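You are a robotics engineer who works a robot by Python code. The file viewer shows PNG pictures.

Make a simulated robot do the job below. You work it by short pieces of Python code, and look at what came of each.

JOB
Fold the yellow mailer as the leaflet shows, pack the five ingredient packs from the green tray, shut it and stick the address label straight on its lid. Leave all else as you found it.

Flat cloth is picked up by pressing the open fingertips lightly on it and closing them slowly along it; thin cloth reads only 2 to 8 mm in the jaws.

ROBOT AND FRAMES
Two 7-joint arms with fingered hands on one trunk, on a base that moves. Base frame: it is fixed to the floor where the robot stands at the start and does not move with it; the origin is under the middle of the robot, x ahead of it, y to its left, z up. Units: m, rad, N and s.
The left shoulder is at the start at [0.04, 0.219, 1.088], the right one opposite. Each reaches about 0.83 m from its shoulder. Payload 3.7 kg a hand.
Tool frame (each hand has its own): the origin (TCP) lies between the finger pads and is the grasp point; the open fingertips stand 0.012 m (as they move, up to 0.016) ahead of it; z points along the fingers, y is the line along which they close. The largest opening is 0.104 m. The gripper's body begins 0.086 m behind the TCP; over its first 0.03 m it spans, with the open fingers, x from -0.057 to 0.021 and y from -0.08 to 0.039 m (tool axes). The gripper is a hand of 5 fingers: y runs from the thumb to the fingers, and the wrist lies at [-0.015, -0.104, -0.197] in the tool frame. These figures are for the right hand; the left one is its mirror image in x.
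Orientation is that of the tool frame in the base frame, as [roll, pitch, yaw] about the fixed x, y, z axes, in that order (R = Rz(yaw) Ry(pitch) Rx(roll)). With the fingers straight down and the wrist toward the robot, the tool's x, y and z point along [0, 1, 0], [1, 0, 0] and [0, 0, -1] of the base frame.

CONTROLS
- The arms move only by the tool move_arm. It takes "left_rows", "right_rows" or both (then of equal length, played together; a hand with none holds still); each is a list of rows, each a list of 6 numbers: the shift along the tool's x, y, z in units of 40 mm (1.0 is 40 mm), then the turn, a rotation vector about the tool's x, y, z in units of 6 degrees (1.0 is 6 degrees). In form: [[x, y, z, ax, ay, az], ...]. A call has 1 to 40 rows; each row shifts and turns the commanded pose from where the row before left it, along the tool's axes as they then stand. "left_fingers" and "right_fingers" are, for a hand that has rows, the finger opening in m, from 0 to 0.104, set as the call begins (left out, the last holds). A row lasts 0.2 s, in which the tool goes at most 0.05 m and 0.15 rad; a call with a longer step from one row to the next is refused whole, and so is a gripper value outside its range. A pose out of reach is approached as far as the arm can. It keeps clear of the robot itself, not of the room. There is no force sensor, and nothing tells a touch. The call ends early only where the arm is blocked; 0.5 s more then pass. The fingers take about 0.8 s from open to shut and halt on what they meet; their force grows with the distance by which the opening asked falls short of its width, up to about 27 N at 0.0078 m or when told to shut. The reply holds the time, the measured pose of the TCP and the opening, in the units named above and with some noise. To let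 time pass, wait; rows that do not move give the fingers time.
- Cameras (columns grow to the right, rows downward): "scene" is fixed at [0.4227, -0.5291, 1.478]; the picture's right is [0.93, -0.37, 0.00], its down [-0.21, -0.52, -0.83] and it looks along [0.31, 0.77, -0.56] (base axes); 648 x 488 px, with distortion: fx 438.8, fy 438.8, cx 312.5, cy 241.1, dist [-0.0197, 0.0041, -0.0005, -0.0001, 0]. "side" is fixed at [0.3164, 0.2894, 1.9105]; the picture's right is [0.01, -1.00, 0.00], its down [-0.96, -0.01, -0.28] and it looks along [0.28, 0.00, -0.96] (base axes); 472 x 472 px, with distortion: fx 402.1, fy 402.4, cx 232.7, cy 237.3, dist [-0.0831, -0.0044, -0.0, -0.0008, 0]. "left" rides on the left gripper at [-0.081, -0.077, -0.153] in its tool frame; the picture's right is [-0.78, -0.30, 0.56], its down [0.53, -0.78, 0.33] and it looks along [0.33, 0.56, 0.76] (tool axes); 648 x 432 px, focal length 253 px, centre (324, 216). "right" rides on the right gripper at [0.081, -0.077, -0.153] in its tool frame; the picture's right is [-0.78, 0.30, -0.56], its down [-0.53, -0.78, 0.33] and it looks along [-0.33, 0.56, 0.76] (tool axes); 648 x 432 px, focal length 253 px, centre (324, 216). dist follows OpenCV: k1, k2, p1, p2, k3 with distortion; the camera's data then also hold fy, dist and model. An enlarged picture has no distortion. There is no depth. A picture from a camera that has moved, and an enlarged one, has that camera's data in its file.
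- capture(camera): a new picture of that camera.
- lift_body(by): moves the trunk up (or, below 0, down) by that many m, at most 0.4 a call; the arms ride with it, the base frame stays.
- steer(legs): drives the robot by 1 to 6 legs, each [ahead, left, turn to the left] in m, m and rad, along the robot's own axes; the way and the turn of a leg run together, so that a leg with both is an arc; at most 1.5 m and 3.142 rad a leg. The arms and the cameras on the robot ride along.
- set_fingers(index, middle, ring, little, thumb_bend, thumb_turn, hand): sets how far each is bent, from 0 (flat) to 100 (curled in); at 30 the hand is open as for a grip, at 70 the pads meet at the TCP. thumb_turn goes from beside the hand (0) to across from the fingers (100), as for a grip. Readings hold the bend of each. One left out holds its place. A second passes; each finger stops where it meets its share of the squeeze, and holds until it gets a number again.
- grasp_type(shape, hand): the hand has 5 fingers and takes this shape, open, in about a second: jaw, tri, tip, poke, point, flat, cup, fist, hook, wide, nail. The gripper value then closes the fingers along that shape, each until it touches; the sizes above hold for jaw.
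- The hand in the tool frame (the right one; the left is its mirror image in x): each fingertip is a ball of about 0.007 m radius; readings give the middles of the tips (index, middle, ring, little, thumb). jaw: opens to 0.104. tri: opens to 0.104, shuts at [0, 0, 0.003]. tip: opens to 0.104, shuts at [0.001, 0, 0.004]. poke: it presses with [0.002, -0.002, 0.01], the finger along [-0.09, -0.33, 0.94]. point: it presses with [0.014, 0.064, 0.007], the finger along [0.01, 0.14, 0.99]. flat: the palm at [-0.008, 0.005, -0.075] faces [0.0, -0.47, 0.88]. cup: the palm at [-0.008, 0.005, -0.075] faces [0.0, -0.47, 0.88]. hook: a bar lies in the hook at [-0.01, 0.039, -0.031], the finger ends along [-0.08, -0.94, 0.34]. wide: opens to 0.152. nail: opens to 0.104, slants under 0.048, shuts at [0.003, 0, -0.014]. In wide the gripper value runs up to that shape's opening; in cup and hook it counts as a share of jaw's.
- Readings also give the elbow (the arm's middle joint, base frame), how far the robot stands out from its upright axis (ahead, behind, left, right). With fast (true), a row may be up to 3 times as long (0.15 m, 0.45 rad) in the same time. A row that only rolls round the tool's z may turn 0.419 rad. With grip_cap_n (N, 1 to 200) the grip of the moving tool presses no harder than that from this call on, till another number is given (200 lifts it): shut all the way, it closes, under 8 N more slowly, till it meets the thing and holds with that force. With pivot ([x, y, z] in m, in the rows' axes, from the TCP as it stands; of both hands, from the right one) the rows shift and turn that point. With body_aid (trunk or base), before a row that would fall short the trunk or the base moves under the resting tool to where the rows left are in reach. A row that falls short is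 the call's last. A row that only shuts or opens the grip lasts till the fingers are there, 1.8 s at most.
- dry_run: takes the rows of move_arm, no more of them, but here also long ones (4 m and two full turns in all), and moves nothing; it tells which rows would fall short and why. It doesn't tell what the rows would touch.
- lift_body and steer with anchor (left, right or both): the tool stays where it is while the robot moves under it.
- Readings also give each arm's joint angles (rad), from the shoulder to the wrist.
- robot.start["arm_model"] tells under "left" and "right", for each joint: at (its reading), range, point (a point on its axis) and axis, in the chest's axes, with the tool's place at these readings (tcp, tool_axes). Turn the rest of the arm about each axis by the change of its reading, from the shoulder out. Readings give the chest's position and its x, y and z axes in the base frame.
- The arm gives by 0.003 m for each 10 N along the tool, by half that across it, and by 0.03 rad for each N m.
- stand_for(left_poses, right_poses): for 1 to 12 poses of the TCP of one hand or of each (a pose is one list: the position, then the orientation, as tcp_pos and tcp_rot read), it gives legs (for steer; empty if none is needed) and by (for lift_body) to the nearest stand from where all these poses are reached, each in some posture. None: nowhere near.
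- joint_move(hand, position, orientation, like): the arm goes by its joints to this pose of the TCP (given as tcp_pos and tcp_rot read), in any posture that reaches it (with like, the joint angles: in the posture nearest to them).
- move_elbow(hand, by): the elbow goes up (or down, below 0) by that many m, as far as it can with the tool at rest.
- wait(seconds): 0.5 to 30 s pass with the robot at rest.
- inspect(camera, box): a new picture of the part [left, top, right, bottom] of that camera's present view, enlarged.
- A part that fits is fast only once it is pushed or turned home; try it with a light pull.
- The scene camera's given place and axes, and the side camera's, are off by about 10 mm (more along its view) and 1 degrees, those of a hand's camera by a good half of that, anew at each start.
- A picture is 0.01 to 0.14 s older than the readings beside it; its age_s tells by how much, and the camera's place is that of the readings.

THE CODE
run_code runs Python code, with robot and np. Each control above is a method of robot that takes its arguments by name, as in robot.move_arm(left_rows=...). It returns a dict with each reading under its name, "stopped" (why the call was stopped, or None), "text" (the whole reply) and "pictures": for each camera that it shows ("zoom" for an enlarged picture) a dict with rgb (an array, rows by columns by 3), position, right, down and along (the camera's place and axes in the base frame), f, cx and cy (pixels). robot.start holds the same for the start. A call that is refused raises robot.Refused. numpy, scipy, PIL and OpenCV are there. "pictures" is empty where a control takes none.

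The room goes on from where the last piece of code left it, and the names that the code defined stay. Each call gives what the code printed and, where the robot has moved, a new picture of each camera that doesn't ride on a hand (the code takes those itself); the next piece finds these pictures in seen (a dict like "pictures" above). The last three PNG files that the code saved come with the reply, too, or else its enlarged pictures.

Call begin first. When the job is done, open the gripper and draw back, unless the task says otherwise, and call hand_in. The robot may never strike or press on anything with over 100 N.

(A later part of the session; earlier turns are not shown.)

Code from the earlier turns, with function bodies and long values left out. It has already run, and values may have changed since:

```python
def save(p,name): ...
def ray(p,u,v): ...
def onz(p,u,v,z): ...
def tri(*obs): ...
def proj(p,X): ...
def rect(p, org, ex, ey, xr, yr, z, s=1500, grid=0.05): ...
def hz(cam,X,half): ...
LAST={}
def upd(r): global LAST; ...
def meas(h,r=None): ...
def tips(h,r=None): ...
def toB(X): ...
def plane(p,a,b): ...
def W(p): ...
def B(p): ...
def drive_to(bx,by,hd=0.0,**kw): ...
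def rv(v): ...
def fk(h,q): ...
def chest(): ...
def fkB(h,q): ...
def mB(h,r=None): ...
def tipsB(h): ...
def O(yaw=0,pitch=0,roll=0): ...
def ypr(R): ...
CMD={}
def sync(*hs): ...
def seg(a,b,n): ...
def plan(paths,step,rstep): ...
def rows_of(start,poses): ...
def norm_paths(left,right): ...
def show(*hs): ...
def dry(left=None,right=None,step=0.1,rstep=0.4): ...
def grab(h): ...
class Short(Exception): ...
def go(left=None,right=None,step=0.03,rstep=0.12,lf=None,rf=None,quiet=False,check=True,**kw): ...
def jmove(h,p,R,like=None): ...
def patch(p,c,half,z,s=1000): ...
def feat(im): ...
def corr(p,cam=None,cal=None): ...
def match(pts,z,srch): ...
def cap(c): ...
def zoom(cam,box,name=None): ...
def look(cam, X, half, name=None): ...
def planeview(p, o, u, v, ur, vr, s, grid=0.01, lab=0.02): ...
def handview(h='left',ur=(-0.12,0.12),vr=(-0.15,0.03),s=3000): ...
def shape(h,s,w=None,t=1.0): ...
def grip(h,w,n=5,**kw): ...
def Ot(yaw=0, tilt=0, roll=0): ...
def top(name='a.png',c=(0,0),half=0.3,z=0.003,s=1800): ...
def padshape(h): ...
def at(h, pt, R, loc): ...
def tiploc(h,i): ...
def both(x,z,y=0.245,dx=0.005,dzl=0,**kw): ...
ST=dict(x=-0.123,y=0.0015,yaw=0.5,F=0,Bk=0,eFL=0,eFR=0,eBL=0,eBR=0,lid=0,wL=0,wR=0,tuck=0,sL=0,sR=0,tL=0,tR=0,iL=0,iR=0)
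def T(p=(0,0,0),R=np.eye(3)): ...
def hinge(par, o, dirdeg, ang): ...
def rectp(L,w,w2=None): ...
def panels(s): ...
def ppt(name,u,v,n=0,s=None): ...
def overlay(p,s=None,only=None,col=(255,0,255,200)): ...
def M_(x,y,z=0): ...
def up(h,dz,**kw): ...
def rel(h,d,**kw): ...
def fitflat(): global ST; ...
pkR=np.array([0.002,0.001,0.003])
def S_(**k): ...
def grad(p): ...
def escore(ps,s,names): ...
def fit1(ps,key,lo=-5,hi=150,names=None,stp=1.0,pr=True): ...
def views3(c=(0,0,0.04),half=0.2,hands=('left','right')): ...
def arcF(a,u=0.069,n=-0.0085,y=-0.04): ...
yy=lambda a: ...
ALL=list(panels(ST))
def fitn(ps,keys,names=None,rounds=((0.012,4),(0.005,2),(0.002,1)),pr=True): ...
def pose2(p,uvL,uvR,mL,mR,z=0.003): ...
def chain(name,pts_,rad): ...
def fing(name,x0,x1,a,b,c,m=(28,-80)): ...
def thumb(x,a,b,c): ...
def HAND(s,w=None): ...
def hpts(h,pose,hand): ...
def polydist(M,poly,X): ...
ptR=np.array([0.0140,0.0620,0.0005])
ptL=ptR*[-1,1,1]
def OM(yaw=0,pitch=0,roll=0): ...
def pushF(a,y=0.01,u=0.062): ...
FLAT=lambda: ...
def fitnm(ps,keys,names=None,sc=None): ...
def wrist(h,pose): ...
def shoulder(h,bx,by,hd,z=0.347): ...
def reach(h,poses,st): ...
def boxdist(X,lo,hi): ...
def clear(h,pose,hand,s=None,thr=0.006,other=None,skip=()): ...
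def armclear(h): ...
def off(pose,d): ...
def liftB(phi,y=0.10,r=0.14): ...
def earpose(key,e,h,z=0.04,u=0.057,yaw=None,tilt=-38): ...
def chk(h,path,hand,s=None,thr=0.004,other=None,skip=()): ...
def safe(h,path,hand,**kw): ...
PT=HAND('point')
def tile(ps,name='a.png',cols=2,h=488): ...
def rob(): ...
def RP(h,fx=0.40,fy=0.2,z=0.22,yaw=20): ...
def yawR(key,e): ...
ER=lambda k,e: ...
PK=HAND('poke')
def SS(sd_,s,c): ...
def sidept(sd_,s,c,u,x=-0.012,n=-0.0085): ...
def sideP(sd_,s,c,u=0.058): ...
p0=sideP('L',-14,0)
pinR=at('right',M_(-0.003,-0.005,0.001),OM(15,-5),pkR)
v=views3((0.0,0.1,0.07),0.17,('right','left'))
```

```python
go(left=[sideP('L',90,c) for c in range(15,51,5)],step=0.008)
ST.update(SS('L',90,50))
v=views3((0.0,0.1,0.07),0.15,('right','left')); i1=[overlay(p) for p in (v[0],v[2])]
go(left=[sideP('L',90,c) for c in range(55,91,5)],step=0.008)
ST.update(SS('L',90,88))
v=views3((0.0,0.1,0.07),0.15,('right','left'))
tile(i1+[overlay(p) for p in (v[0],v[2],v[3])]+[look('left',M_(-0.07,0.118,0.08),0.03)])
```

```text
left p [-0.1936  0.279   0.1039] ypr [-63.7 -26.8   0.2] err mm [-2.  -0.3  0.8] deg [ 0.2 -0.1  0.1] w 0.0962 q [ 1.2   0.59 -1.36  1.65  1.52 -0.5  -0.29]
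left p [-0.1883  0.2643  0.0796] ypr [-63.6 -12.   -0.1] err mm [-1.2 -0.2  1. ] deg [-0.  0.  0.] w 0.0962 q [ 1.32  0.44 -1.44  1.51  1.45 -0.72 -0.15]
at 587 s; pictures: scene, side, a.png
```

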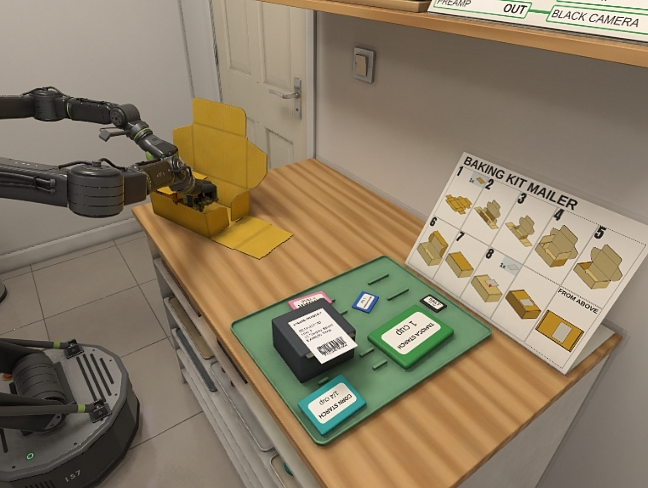

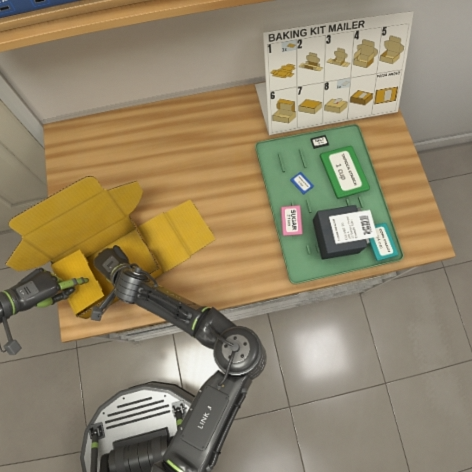

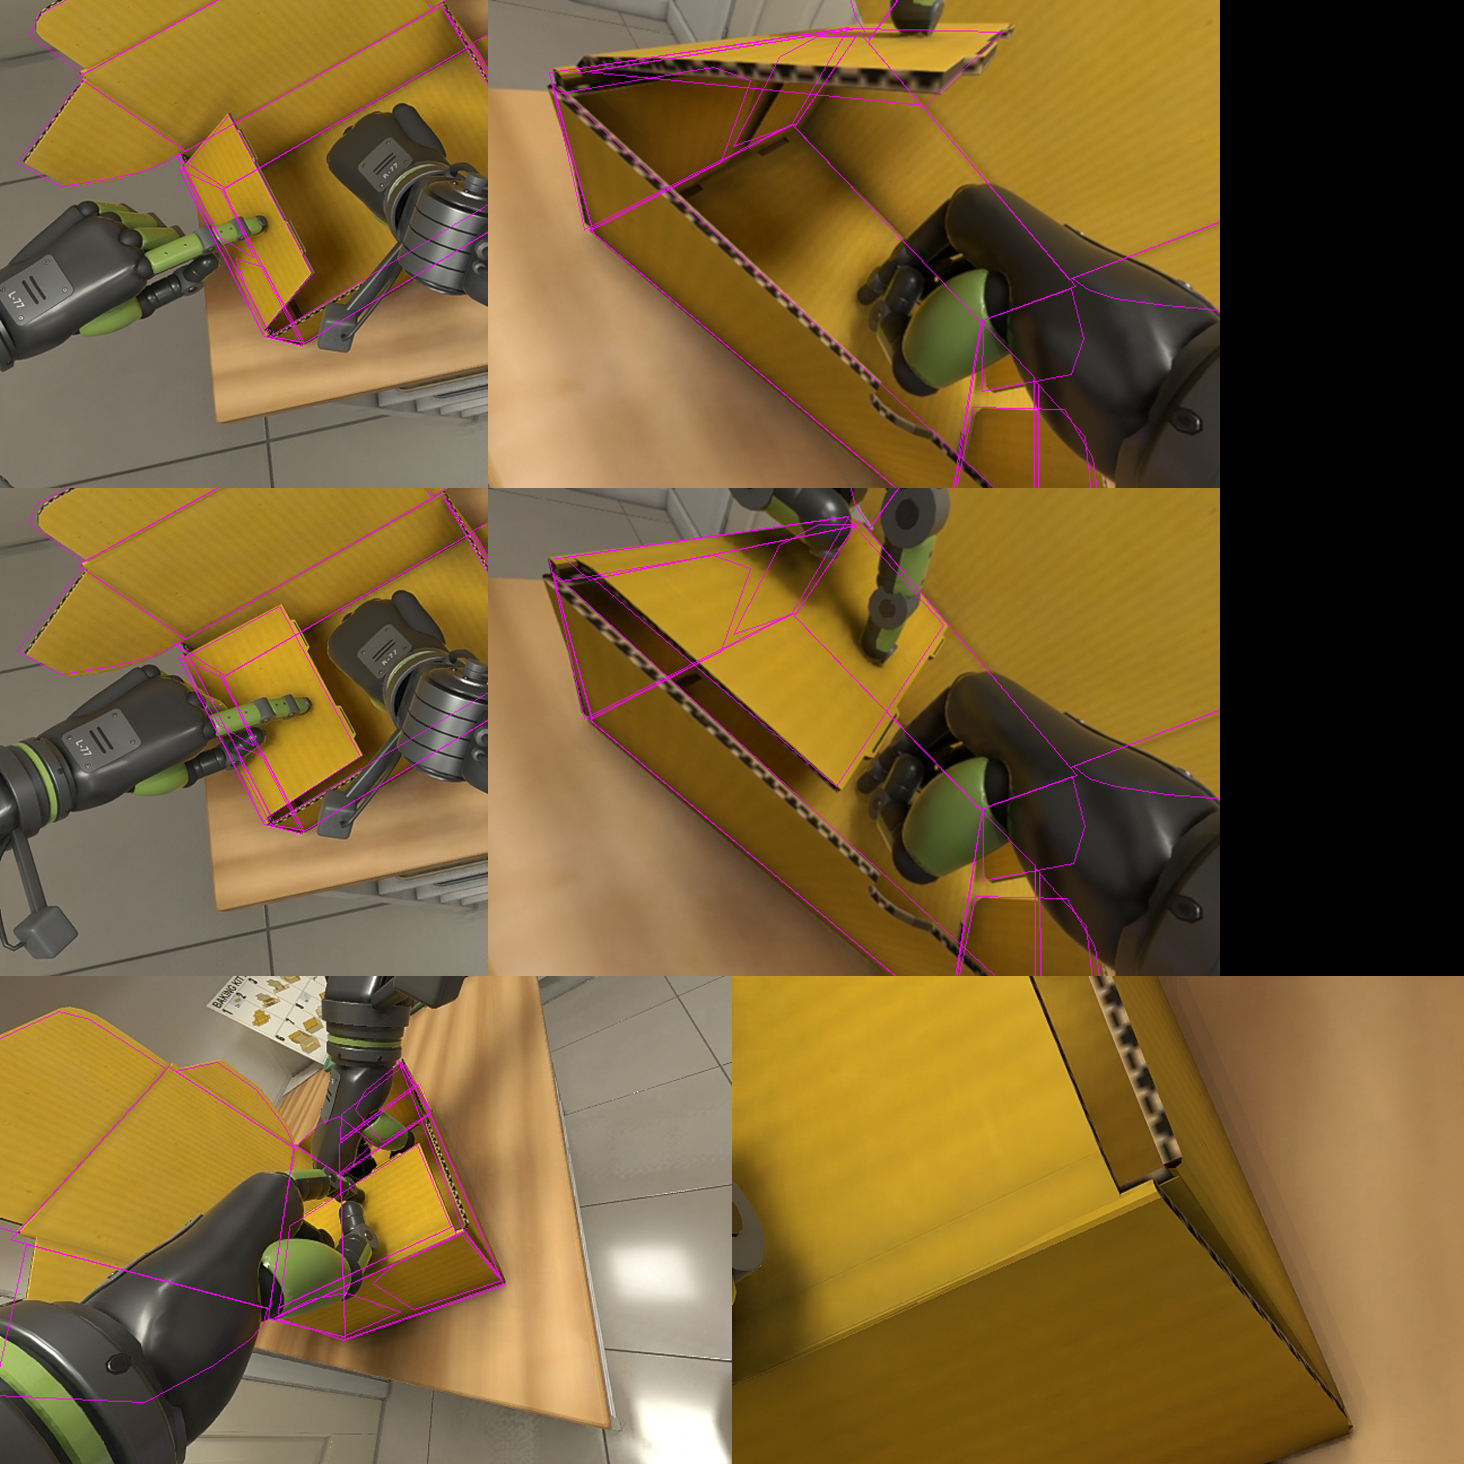

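```python
go(left=[sideP('L',90,c) for c in range(80,29,-10)]+[sideP('L',s,30) for s in range(80,24,-10)],step=0.015)
go(left=off(CMD['left'],(0,0.06,0.0)),quiet=True)
ST.update(SS('L',50,45))
v=views3((0.0,0.13,0.07),0.17,('right','left'))
fitn(v,['sL','tL'],rounds=((0,8),(0,4),(0,2),(0,1)))
fitnm(v,['x','y','yaw','Bk','F','sL','tL','iL'])
tile([overlay(p) for p in v])
```

```text
left p [-0.2379  0.4116  0.0493] ypr [-64.  -48.7   0.4] err mm [-1.4 -0.6  1.5] deg [ 0.1 -0.3 -0. ] w 0.0962 q [ 0.41  0.77 -0.64  1.65  2.31 -0.66 -1.49]
{'sL': 64.7, 'tL': 47.7}
{'x': -0.1427, 'y': 0.1541, 'yaw': 19.3, 'Bk': 82.8, 'F': 88.7, 'sL': 65.2, 'tL': 47.3, 'iL': 0.9} 10365
at 593 s; pictures: scene, side, a.png
```

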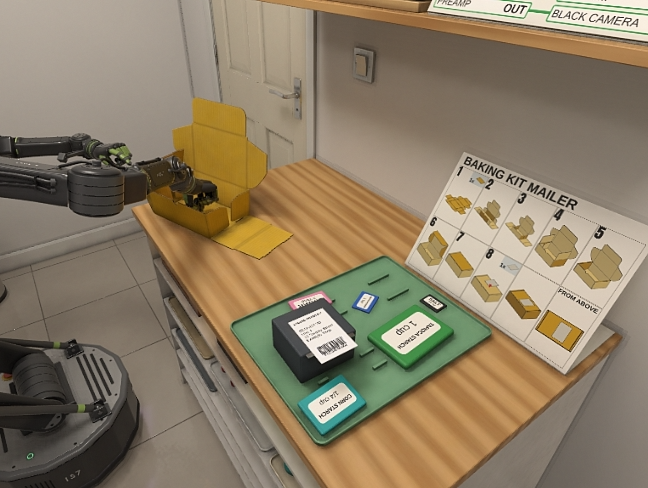

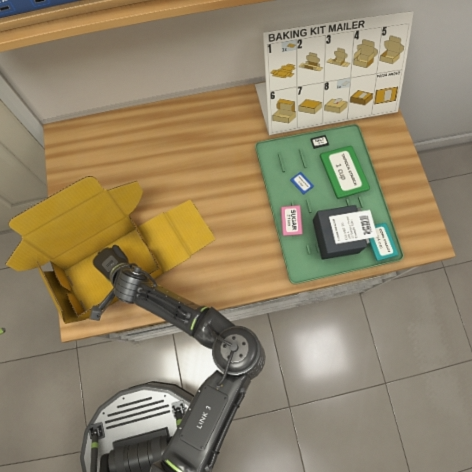

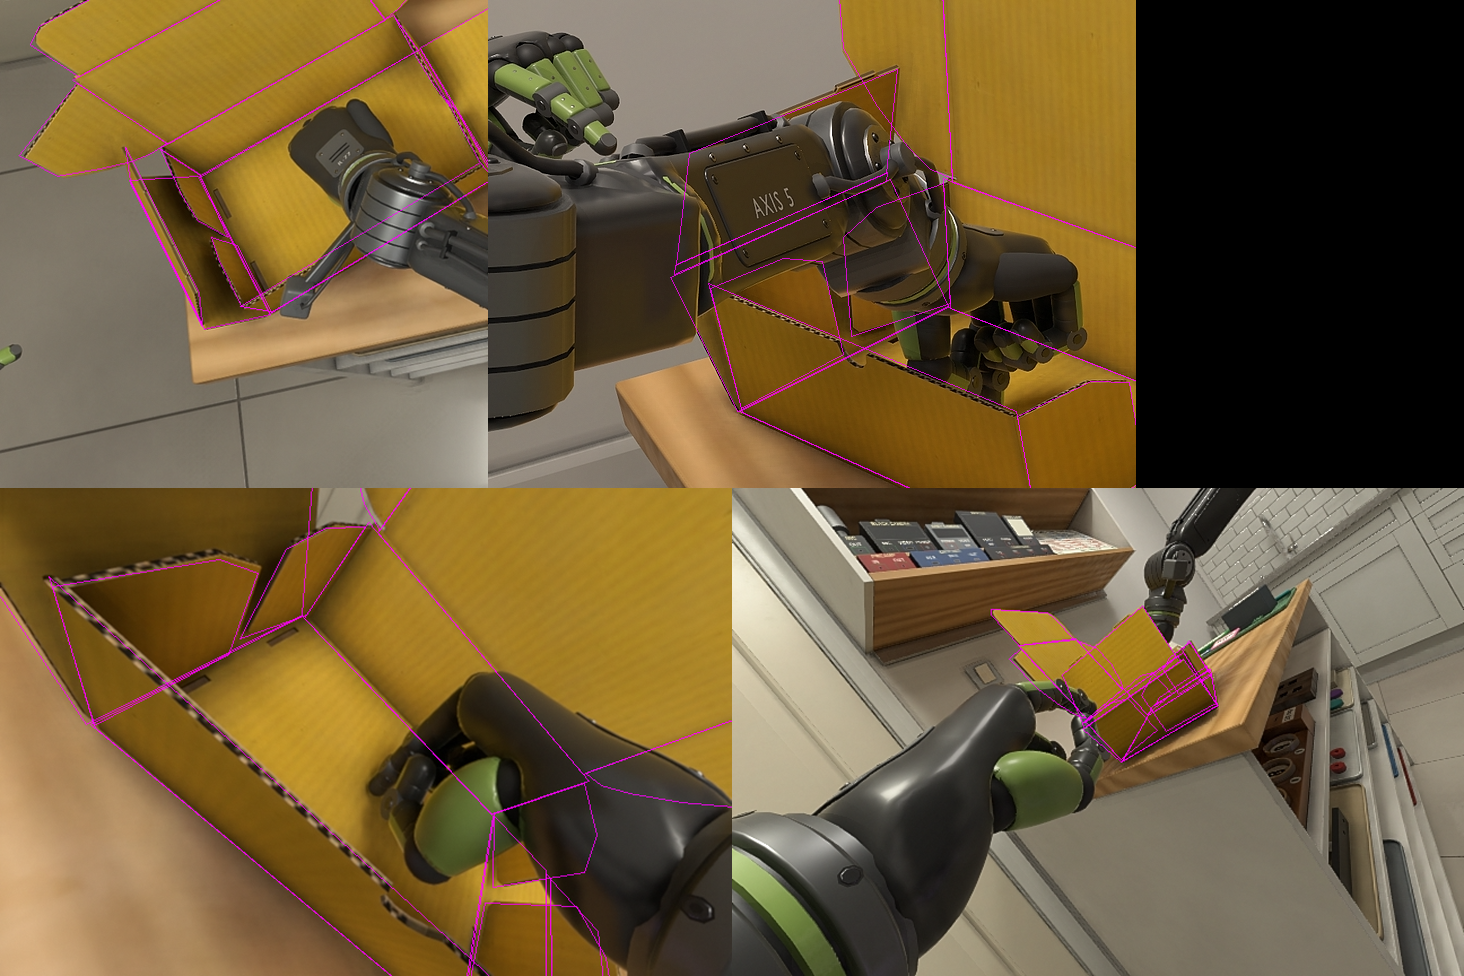

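```python
def jawP(sd_,s,c,u,w=None,tilt=None):
    h='left' if sd_=='L' else 'right'; g=1 if sd_=='L' else -1
    f=sidept(sd_,s,c,u)
    if tilt is None: tilt=np.interp(s+c,[110,140,180,210],[-48,-40,-15,0])
    if w is None:
        fy=g*((f-M_(0,0))@rv([0,0,np.radians(ST['yaw'])]))[1]
        w=(0.1295-fy)/np.cos(np.radians(tilt))-0.014
    return at(h,f,OM(-g*90,tilt),[0,w/2+0.007,0.004]),w
uu=lambda c:np.interp(c,[90,140],[0.055,0.042])
go(right=off(pinR,(0,0,0.015)),quiet=True)
pinR=at('right',M_(-0.003,-0.02,0.001),OM(15,-5),pkR)
go(right=off(pinR,(0,0,0.015)),quiet=True); go(right=pinR,step=0.006)
W0=0.057
for s,c in [(55,48),(65,48),(80,52),(90,55),(90,70),(90,90)]:
    p,w=jawP('L',s,c,0.055,W0); print(s,c,clear('left',p,HAND('jaw',w),SS('L',max(s,65),c),other=(pinR,PK),thr=0.005))
for c in range(90,181,10):
    p,w=jawP('L',90,c,uu(c)); print(c,round(w,4),clear('left',p,HAND('jaw',w),SS('L',90,c),other=(pinR,PK),thr=0.003))
```

```text
right p [-0.1392  0.1352  0.014 ] ypr [34.1 -5.6  0.3] err mm [-0.4  3.3 10.1] deg [ 0.6 -0.3 -0.1] w 0.0 q [ 1.42  0.83 -1.76  1.58  1.18 -0.55  0.41]
55 48 
65 48 idxT/iL:0 midT/iL:0 ringT/iL:3
80 52 idxT/iL:0 midT/iL:0 ringT/iL:4
90 55 idxT/iL:0 midT/iL:0 ringT/iL:4 thT/sL:4 thT/tL:4
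90 70 idxT/iL:0 midT/iL:0 thT/sL:0 thT/tL:1 ringT/iL:4
90 90 thT/sL:-1 idxT/iL:0 midT/iL:0 th2/tL:1 thT/eFL:3 ringT/iL:4
90 0.059 idxT/iL:0 midT/iL:0 thT/sL:1 th2/tL:3
100 0.0556 idxT/iL:0 midT/iL:0 thT/sL:1
110 0.0515 idxT/iL:0 midT/iL:0 thT/sL:1 th2/tL:3
120 0.0466 idxT/iL:0 midT/iL:0 thT/sL:1 th2/tL:2
130 0.0411 idxT/iL:0 midT/iL:0 thT/sL:1
140 0.035 idxT/iL:0 midT/iL:0 thT/sL:1
150 0.0299 idxT/iL:0 midT/iL:0 thT/sL:1 ringT/iL:3
160 0.0239 idxT/iL:0 midT/iL:0 thT/sL:1 ringT/iL:2
170 0.0172 idxT/iL:0 midT/iL:0 thT/sL:1 ringT/iL:2
180 0.01 idxT/iL:0 midT/iL:0 ringT/iL:1 thT/sL:1 litT/iL:3
at 595 s; pictures: scene, side
```

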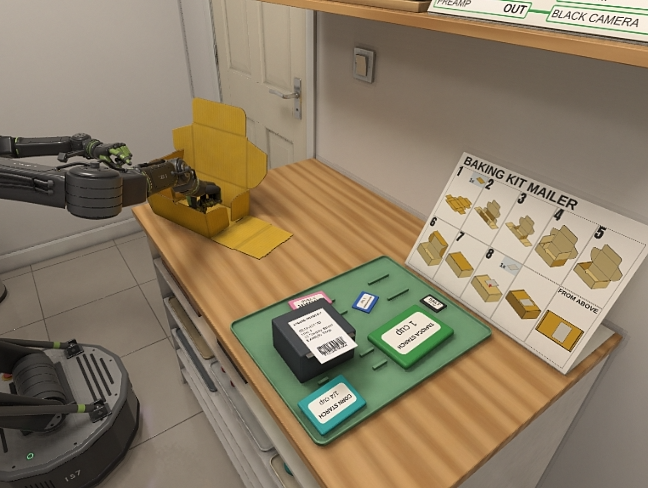

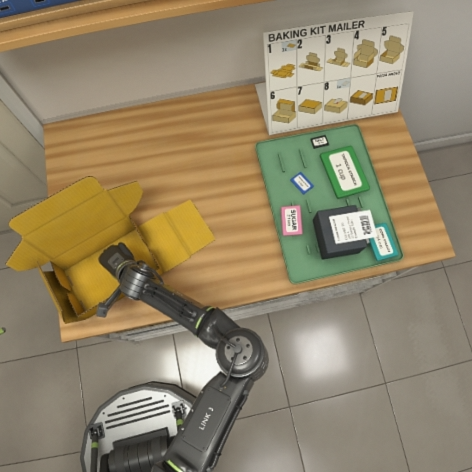

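```python
W0=0.064
shape('left','jaw',W0,t=1.5); print(LAST['left_fingertips'])
p0=jawP('L',50,48,0.055,W0)[0]
safe('left',[off(p0,(0,0.03,0)),p0],HAND('jaw',W0))
go(left=[jawP('L',s,c,0.055,W0)[0] for s,c in [(60,48),(70,50),(80,52),(90,55),(90,62),(90,70),(90,80),(90,90)]],step=0.008)
ST.update(SS('L',90,90))
v=views3((0.0,0.1,0.07),0.13,('right','left'))
print(tipsB('left')); tile([overlay(p) for p in v])
```

```text
[[-0.0058, 0.0395, 0.004], [0.0109, 0.0392, 0.0037], [0.0266, 0.04, -0.0001], [0.043, 0.042, -0.0125], [-0.0001, -0.04, 0.0028]]
left p [-0.2216  0.3389  0.1004] ypr [-70.8 -47.7  -0.2] err mm [-0.9 -1.9  0.6] deg [ 0.2  0.2 -0.2] w 0.0644 q [ 0.68  0.68 -0.83  1.63  2.2  -0.65 -1.26]
left p [-0.1869  0.2416  0.0864] ypr [-70.7 -14.9   0.2] err mm [-0.6 -0.7  1.6] deg [ 0.2 -0.1  0. ] w 0.065 q [ 1.32  0.39 -1.44  1.43  1.64 -0.7  -0.4 ]
[[-0.1794  0.2027  0.0927]
 [-0.163   0.208   0.0922]
 [-0.149   0.214   0.0968]
 [-0.134   0.2205  0.1094]
 [-0.1995  0.2774  0.0734]]
at 606 s; pictures: scene, side, a.png
```

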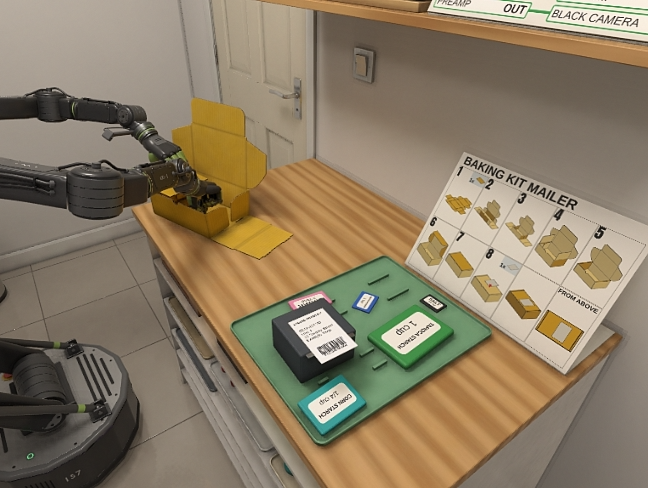

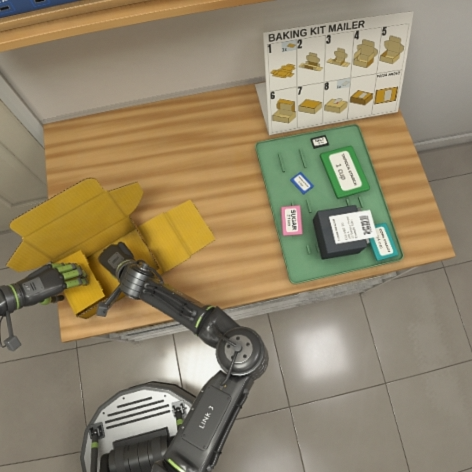

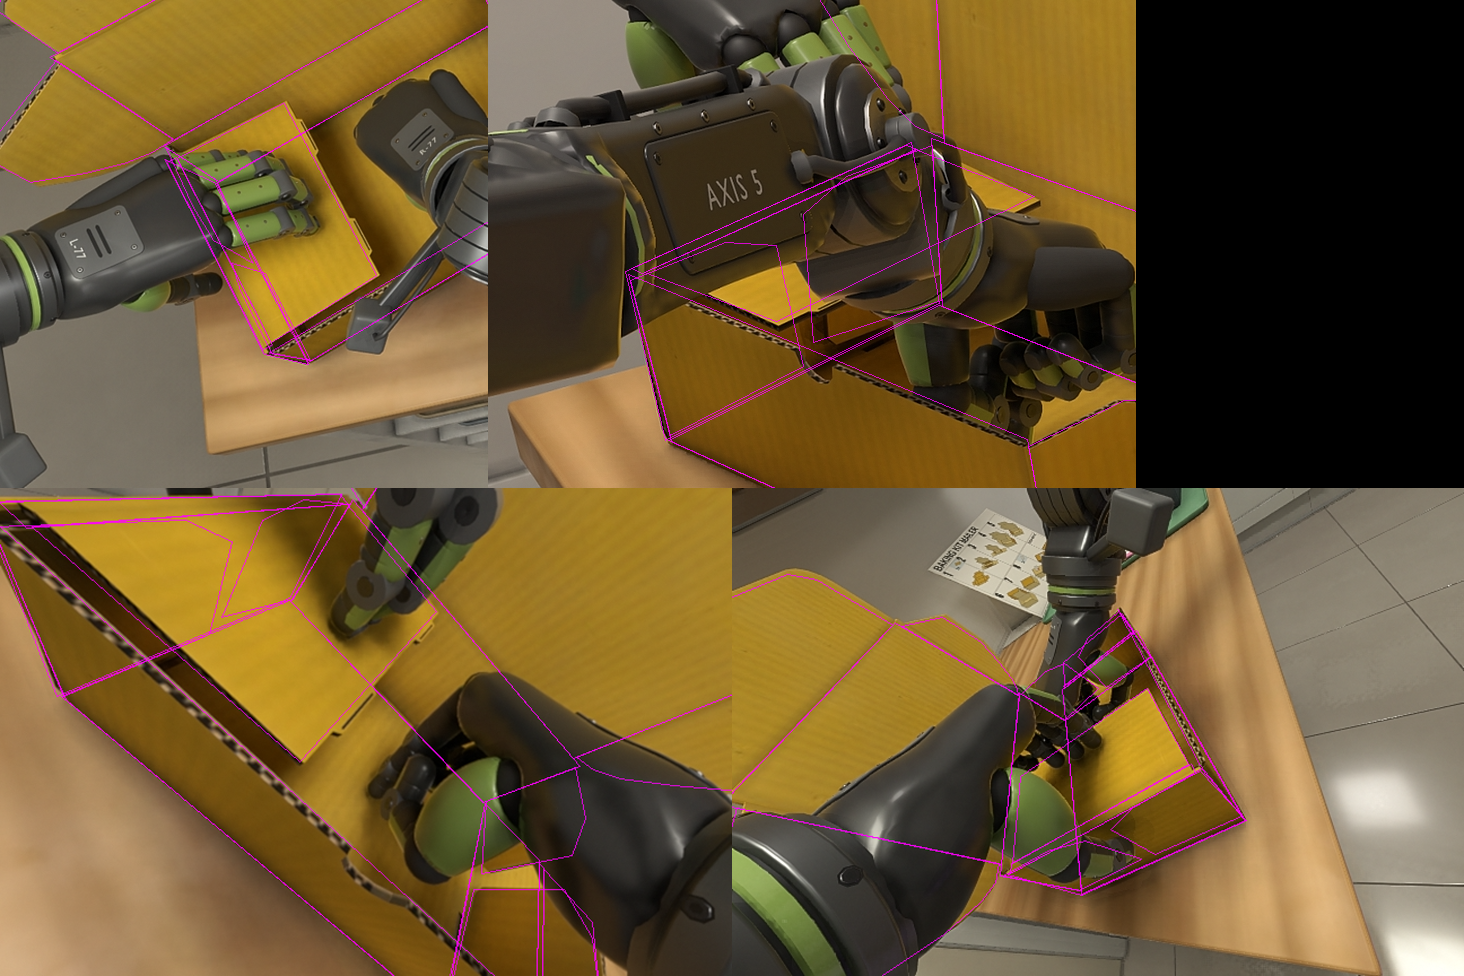

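```python
for c in range(100,151,10):
    p,w=jawP('L',90,c,uu(c)); go(left=p,lf=w,step=0.004,rstep=0.05,quiet=True,grip_cap_n=200); print(c,round(w,4),LAST['left_grip_width'],((mB('left')[0]-CMD['left'][0])*1000).round(1))
ST.update(SS('L',90,150))
v=views3((0.0,0.1,0.05),0.11,('right','left'))
tile([overlay(p) for p in v])
```

```text
100 0.0556 0.0357 [-1.1 -0.6 -1.9]
110 0.0515 0.0505 [-0.4 -1.9  0.8]
120 0.0466 0.0458 [-0.4 -1.1  0.2]
130 0.0411 0.0404 [-1.6 -3.   0.1]
140 0.035 0.0345 [ 0.  -2.3 -0.1]
150 0.0299 0.0304 [-0.4 -2.7  1.3]
at 612 s; pictures: scene, side, a.png
```

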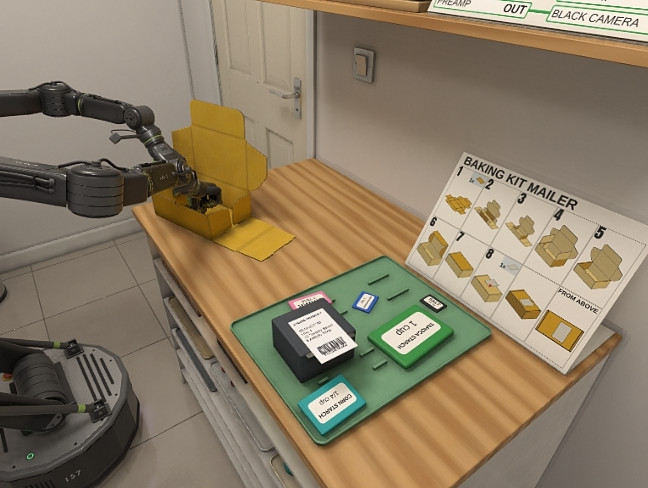

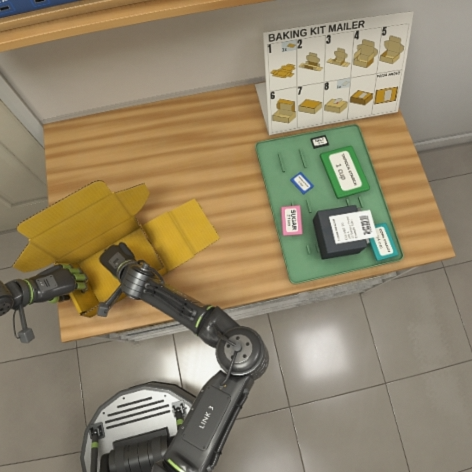

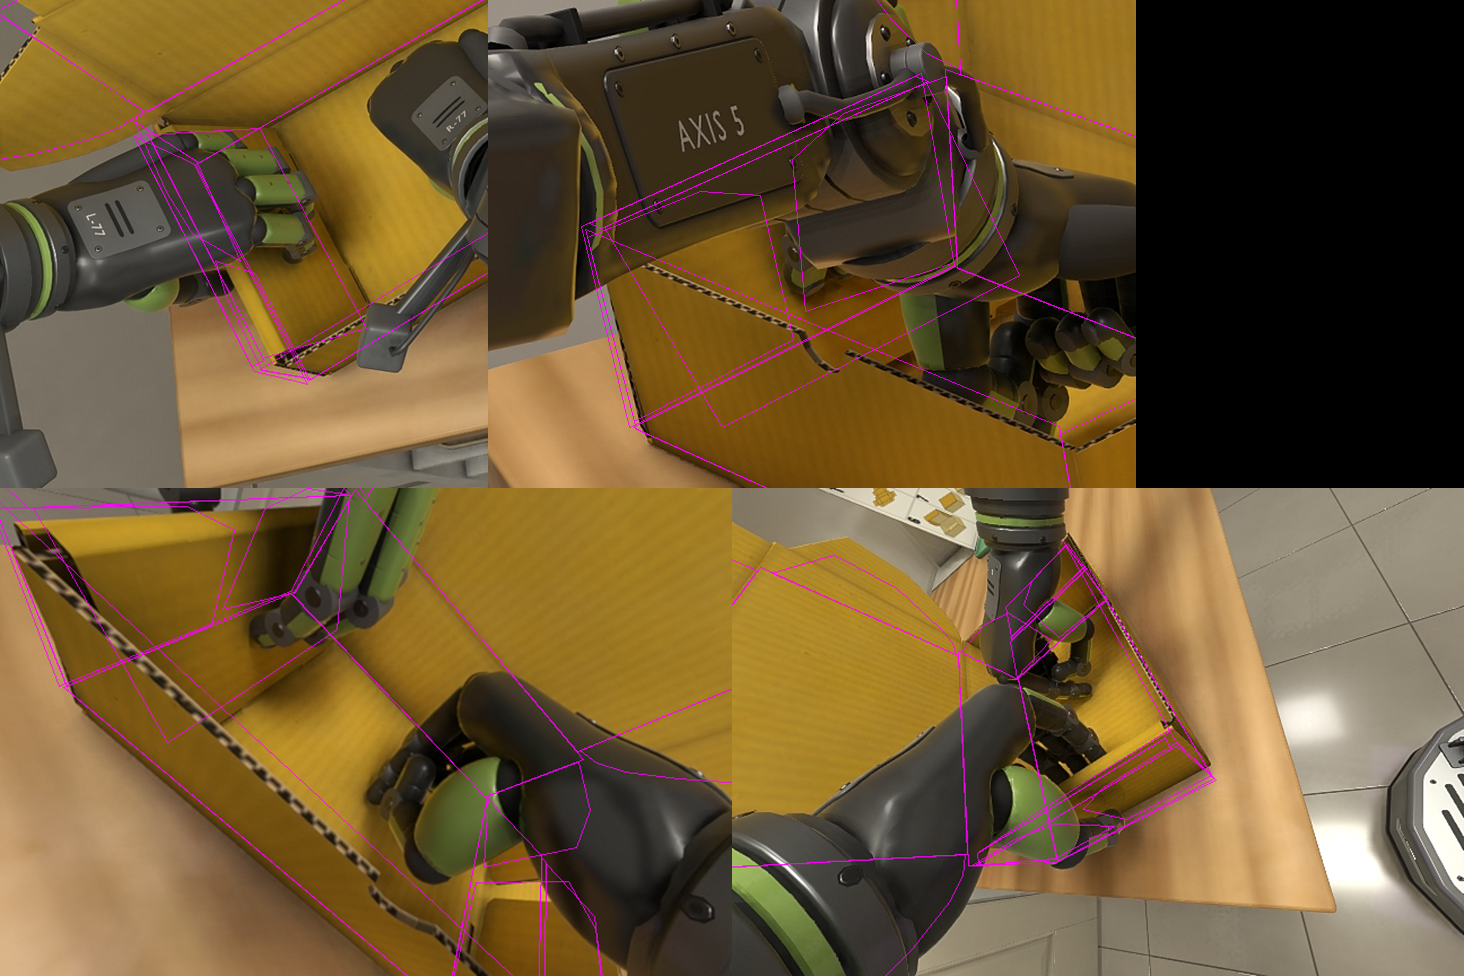

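```python
d=M_(0,-0.009)-M_(0,0); ST['x']+=d[0];ST['y']+=d[1]; ST['Bk']=86
v2=views3((0.02,0.0,0.08),0.27,('right','left'))
fitnm(v2,['x','y','yaw','Bk','F','lid'],[n for n in ALL if n not in('sL','tL','iL','eFL','eBL')])
def toM(X): return (np.asarray(X)-M_(0,0))@rv([0,0,np.radians(ST['yaw'])])
print(toM(tipsB('left')))
ST.update(SS('L',90,160))
tile([overlay(p) for p in v2])
```

```text
{'x': -0.1429, 'y': 0.1423, 'yaw': 19.1, 'Bk': 86.2, 'F': 89.0, 'lid': -0.4} 9867
[[-0.0154  0.0933  0.0514]
 [ 0.0013  0.0917  0.0517]
 [ 0.0184  0.0934  0.0567]
 [ 0.0326  0.0928  0.0683]
 [-0.0093  0.1359  0.0522]]
at 612 s; pictures: a.png
```

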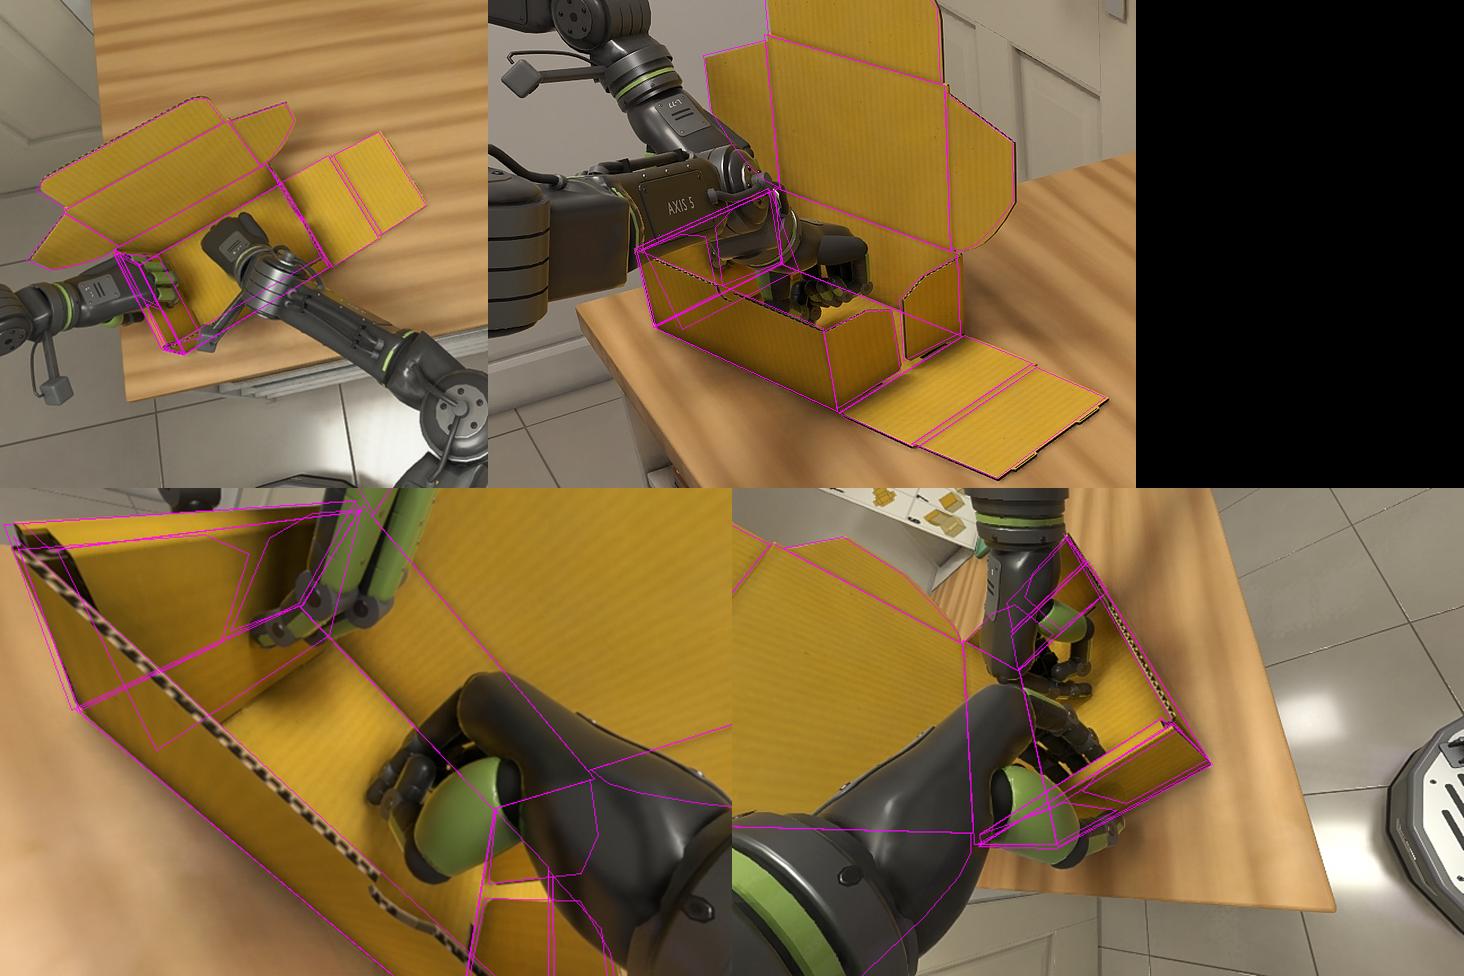

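```python
g=(M_(-0.012,0.1175,0.042),OM(-90,0))
go(left=g,lf=0.02,step=0.004); 
grip('left',0.01,n=4); print(toM(tipsB('left')),LAST['left_grip_width'])
grip('left',0.0,n=6); print(toM(tipsB('left')),LAST['left_grip_width']); show('left')
ST.update(SS('L',90,180))
a=look('right',M_(0,0.11,0.02),0.06); b=look('left',M_(-0.06,0.115,0.06),0.05); c_=look('side',M_(0,0.11,0.04),0.09)
tile([a,b,c_,overlay(cap('right'))])
```

```text
left p [-0.1903  0.2472  0.0523] ypr [-70.9  -0.6   0.5] err mm [ 2.4 -2.2 10.3] deg [-0.4 -0.7  0. ] w 0.0237 q [ 1.4   0.27 -1.57  1.31  1.6  -0.85 -0.31]
[[-0.0166  0.0966  0.0492]
 [ 0.0009  0.096   0.049 ]
 [ 0.0162  0.0962  0.0531]
 [ 0.032   0.0984  0.066 ]
 [-0.01    0.1265  0.0514]] 0.0207
[[-0.0166  0.0966  0.0492]
 [ 0.0009  0.096   0.049 ]
 [ 0.0162  0.0962  0.0531]
 [ 0.032   0.0984  0.066 ]
 [-0.01    0.1265  0.0514]] 0.0206
left p [-0.1906  0.2468  0.0526] ypr [-71.   -0.7   0.5] err mm [ 2.1 -2.6 10.6] deg [-0.5 -0.6 -0.1] w 0.0206 q [ 1.4   0.27 -1.57  1.31  1.6  -0.85 -0.32]
at 616 s; pictures: scene, side, a.png
```

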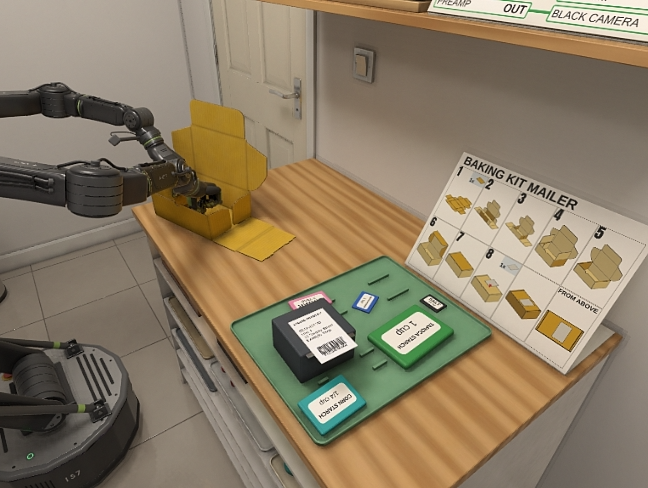

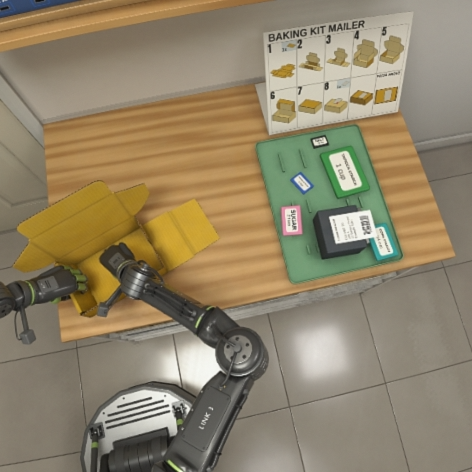

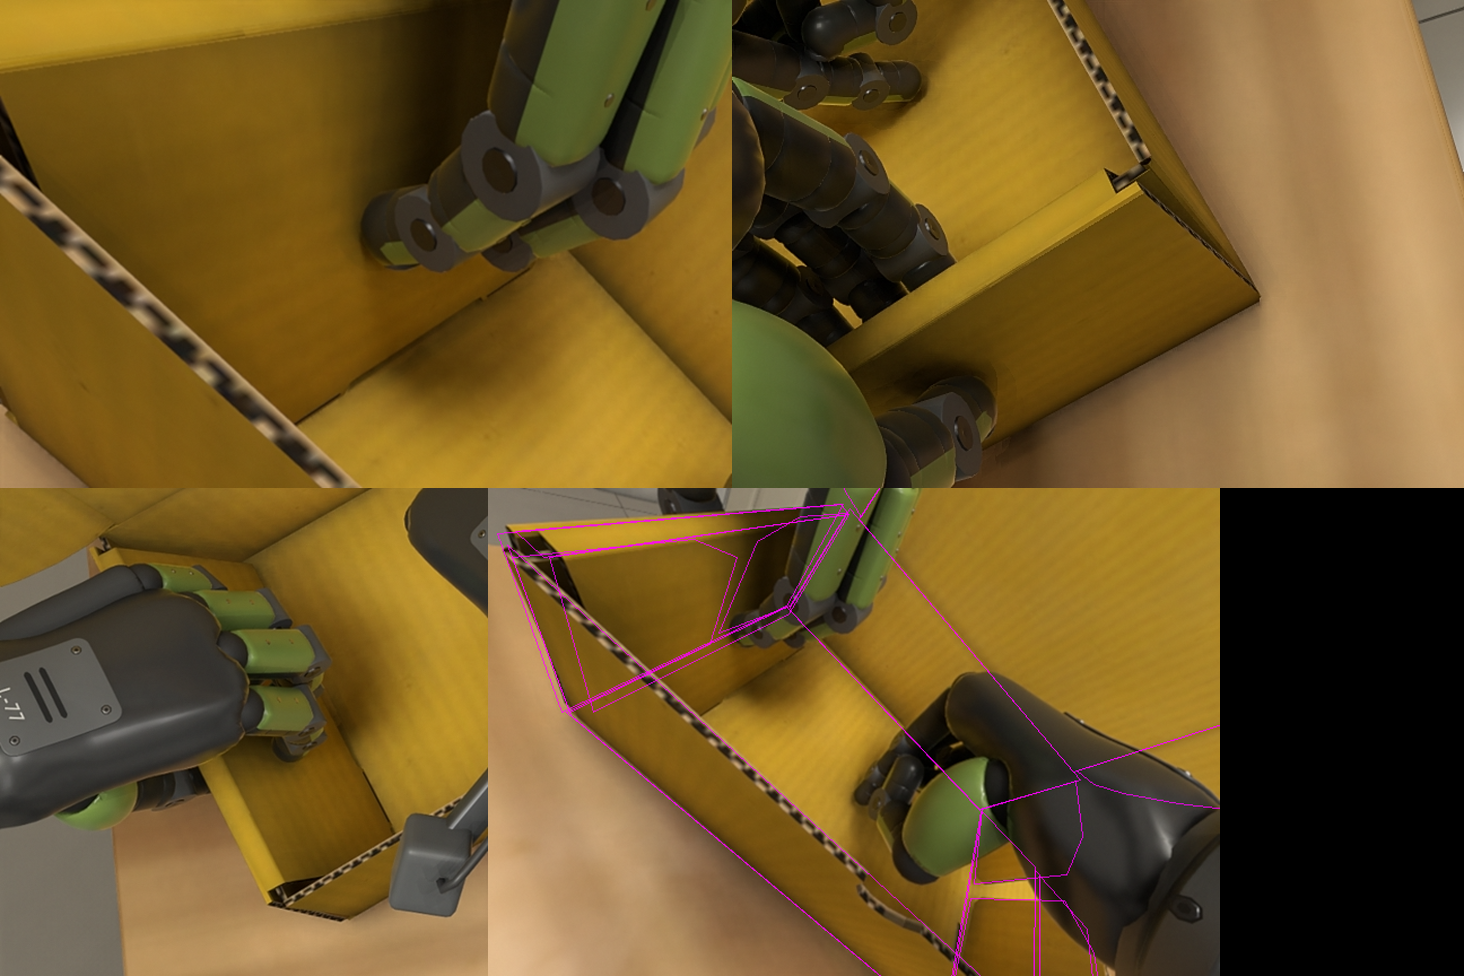

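```python
a=look('right',M_(-0.04,0.095,0.005),0.025)
go(left=(M_(-0.012,0.1175,0.053),OM(-90,0)),step=0.003); print(toM(tipsB('left')))
upd(robot.wait(seconds=1)); print(LAST['left_grip_width'])
b=look('right',M_(-0.04,0.095,0.005),0.025); c_=look('side',M_(0,0.11,0.04),0.09)
tile([a,b,c_,overlay(cap('right'))])
```

```text
left p [-0.1909  0.2477  0.0536] ypr [-71.1  -0.2   0.2] err mm [ 1.8 -1.7  0.6] deg [-0.1 -0.2 -0.2] w 0.0196 q [ 1.4   0.27 -1.56  1.31  1.6  -0.87 -0.31]
[[-0.0163  0.0969  0.0496]
 [ 0.0015  0.0973  0.0495]
 [ 0.0162  0.0971  0.0538]
 [ 0.0321  0.0992  0.0667]
 [-0.01    0.1274  0.0525]]
0.0195
at 618 s; pictures: scene, side, a.png
```

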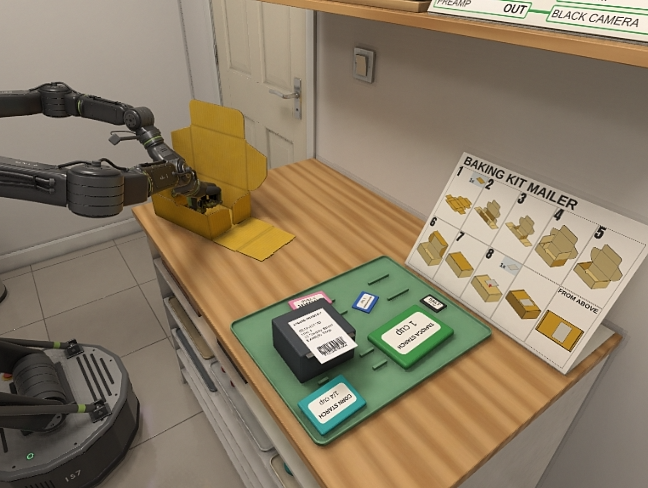

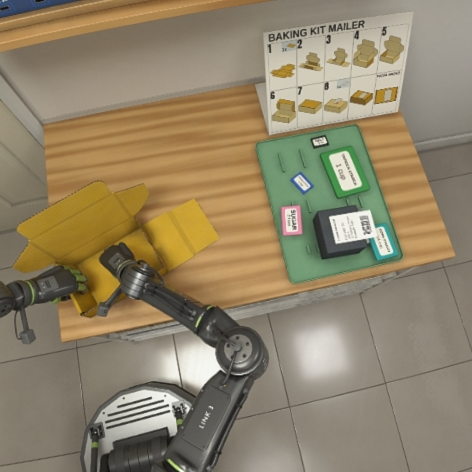

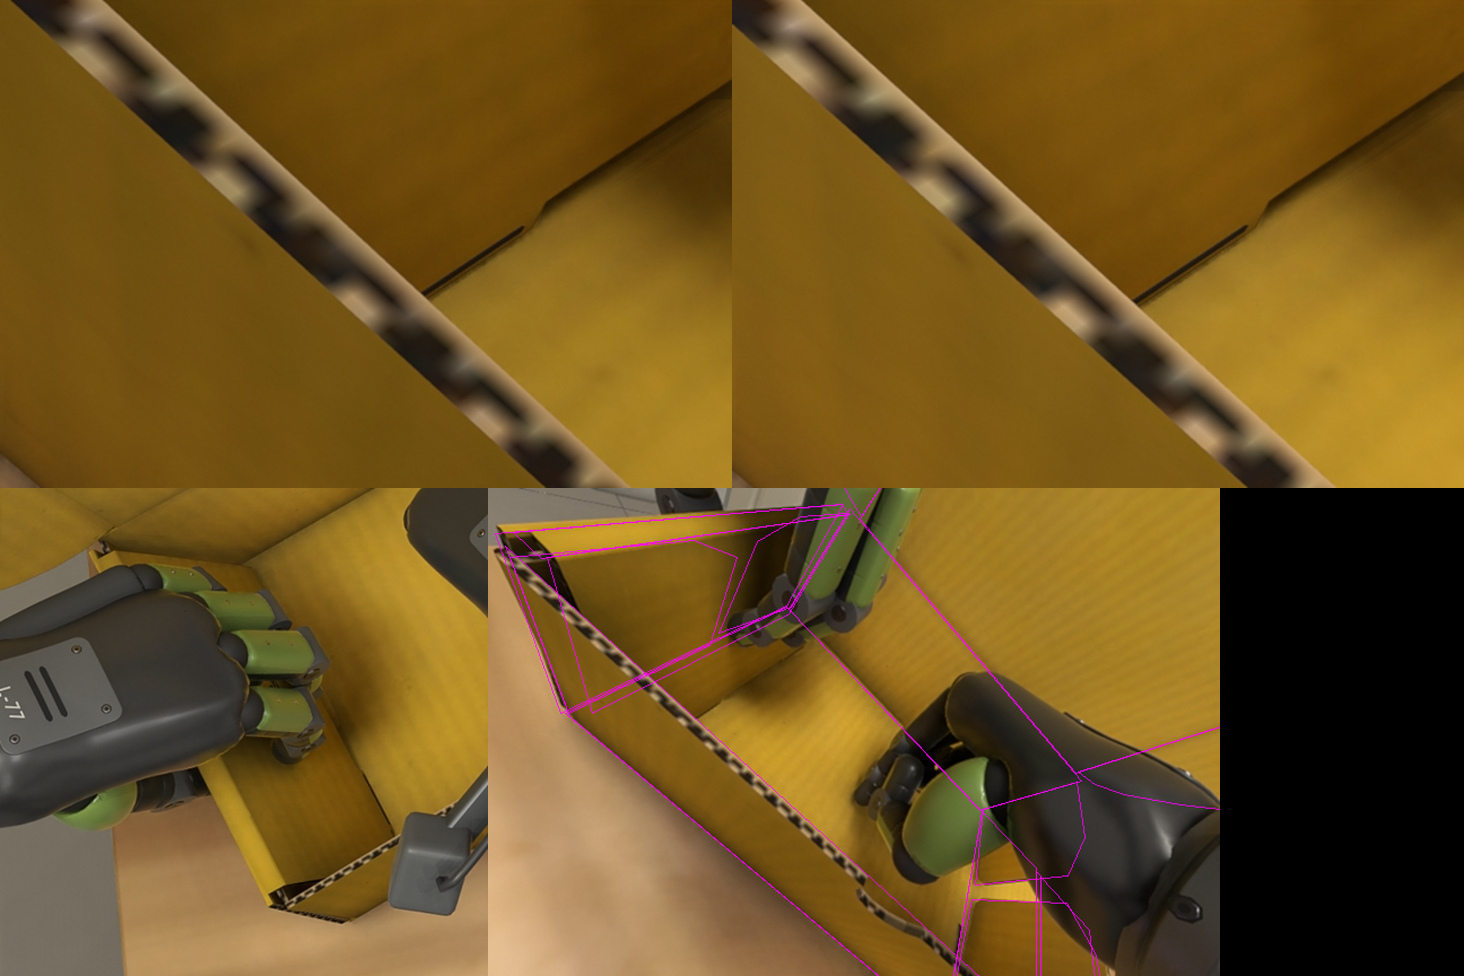

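```python
go(left=(M_(-0.012,0.1125,0.05),OM(-90,0)),lf=0.028,step=0.002); upd(robot.wait(seconds=0.6)); print(LAST['left_grip_width'])
go(left=(M_(-0.012,0.1085,0.035),OM(-90,0)),lf=0.034,step=0.003); 
go(left=(M_(-0.012,0.1085,0.022),OM(-90,0)),step=0.003); print(toM(tipsB('left')),LAST['left_grip_width'])
a=overlay(cap('right'))
go(left=(M_(-0.012,0.114,0.023),OM(-90,0)),lf=0.02,step=0.002); print(LAST['left_grip_width'])
go(left=(M_(-0.012,0.1175,0.025),OM(-90,0)),lf=0.0,step=0.001); upd(robot.wait(seconds=1)); print(toM(tipsB('left')),LAST['left_grip_width'])
b=look('right',M_(0,0.11,0.02),0.06); c_=look('side',M_(0,0.11,0.04),0.09)
tile([a,b,c_,overlay(cap('right'))])
```

```text
left p [-0.1915  0.2436  0.0508] ypr [-70.9   0.3  -0. ] err mm [-0.4 -1.1  0.8] deg [ 0.3  0.1 -0. ] w 0.0298 q [ 1.4   0.25 -1.57  1.29  1.6  -0.87 -0.31]
0.028
left p [-0.1908  0.2392  0.0351] ypr [-70.9   0.3  -0. ] err mm [-1.1 -1.7  0.1] deg [ 0.3  0.1 -0. ] w 0.0333 q [ 1.37  0.23 -1.57  1.26  1.59 -0.85 -0.33]
left p [-0.1899  0.2398  0.0224] ypr [-70.9   0.3   0.1] err mm [-0.2 -1.1  0.4] deg [ 0.3 -0.  -0. ] w 0.0337 q [ 1.35  0.23 -1.57  1.25  1.58 -0.84 -0.34]
[[-0.0189  0.084   0.0186]
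 [-0.0004  0.0859  0.0193]
 [ 0.0155  0.0855  0.0218]
 [ 0.03    0.0852  0.034 ]
 [-0.012   0.1267  0.0202]] 0.0337
left p [-0.1931  0.2456  0.0219] ypr [-70.9   0.3   0. ] err mm [-1.6 -0.5 -1.1] deg [ 0.2  0.1 -0. ] w 0.0251 q [ 1.35  0.25 -1.57  1.27  1.58 -0.83 -0.34]
0.0251
left p [-0.1938  0.2492  0.0216] ypr [-71.1   0.5  -0.1] err mm [-1.1 -0.2 -3.4] deg [ 0.4  0.3 -0.2] w 0.0127 q [ 1.35  0.26 -1.57  1.28  1.58 -0.84 -0.34]
[[-0.0182  0.1056  0.019 ]
 [-0.0018  0.1039  0.0198]
 [ 0.014   0.1045  0.0239]
 [ 0.0293  0.1042  0.0347]
 [-0.0127  0.1226  0.0222]] 0.0124
at 627 s; pictures: scene, side, a.png
```

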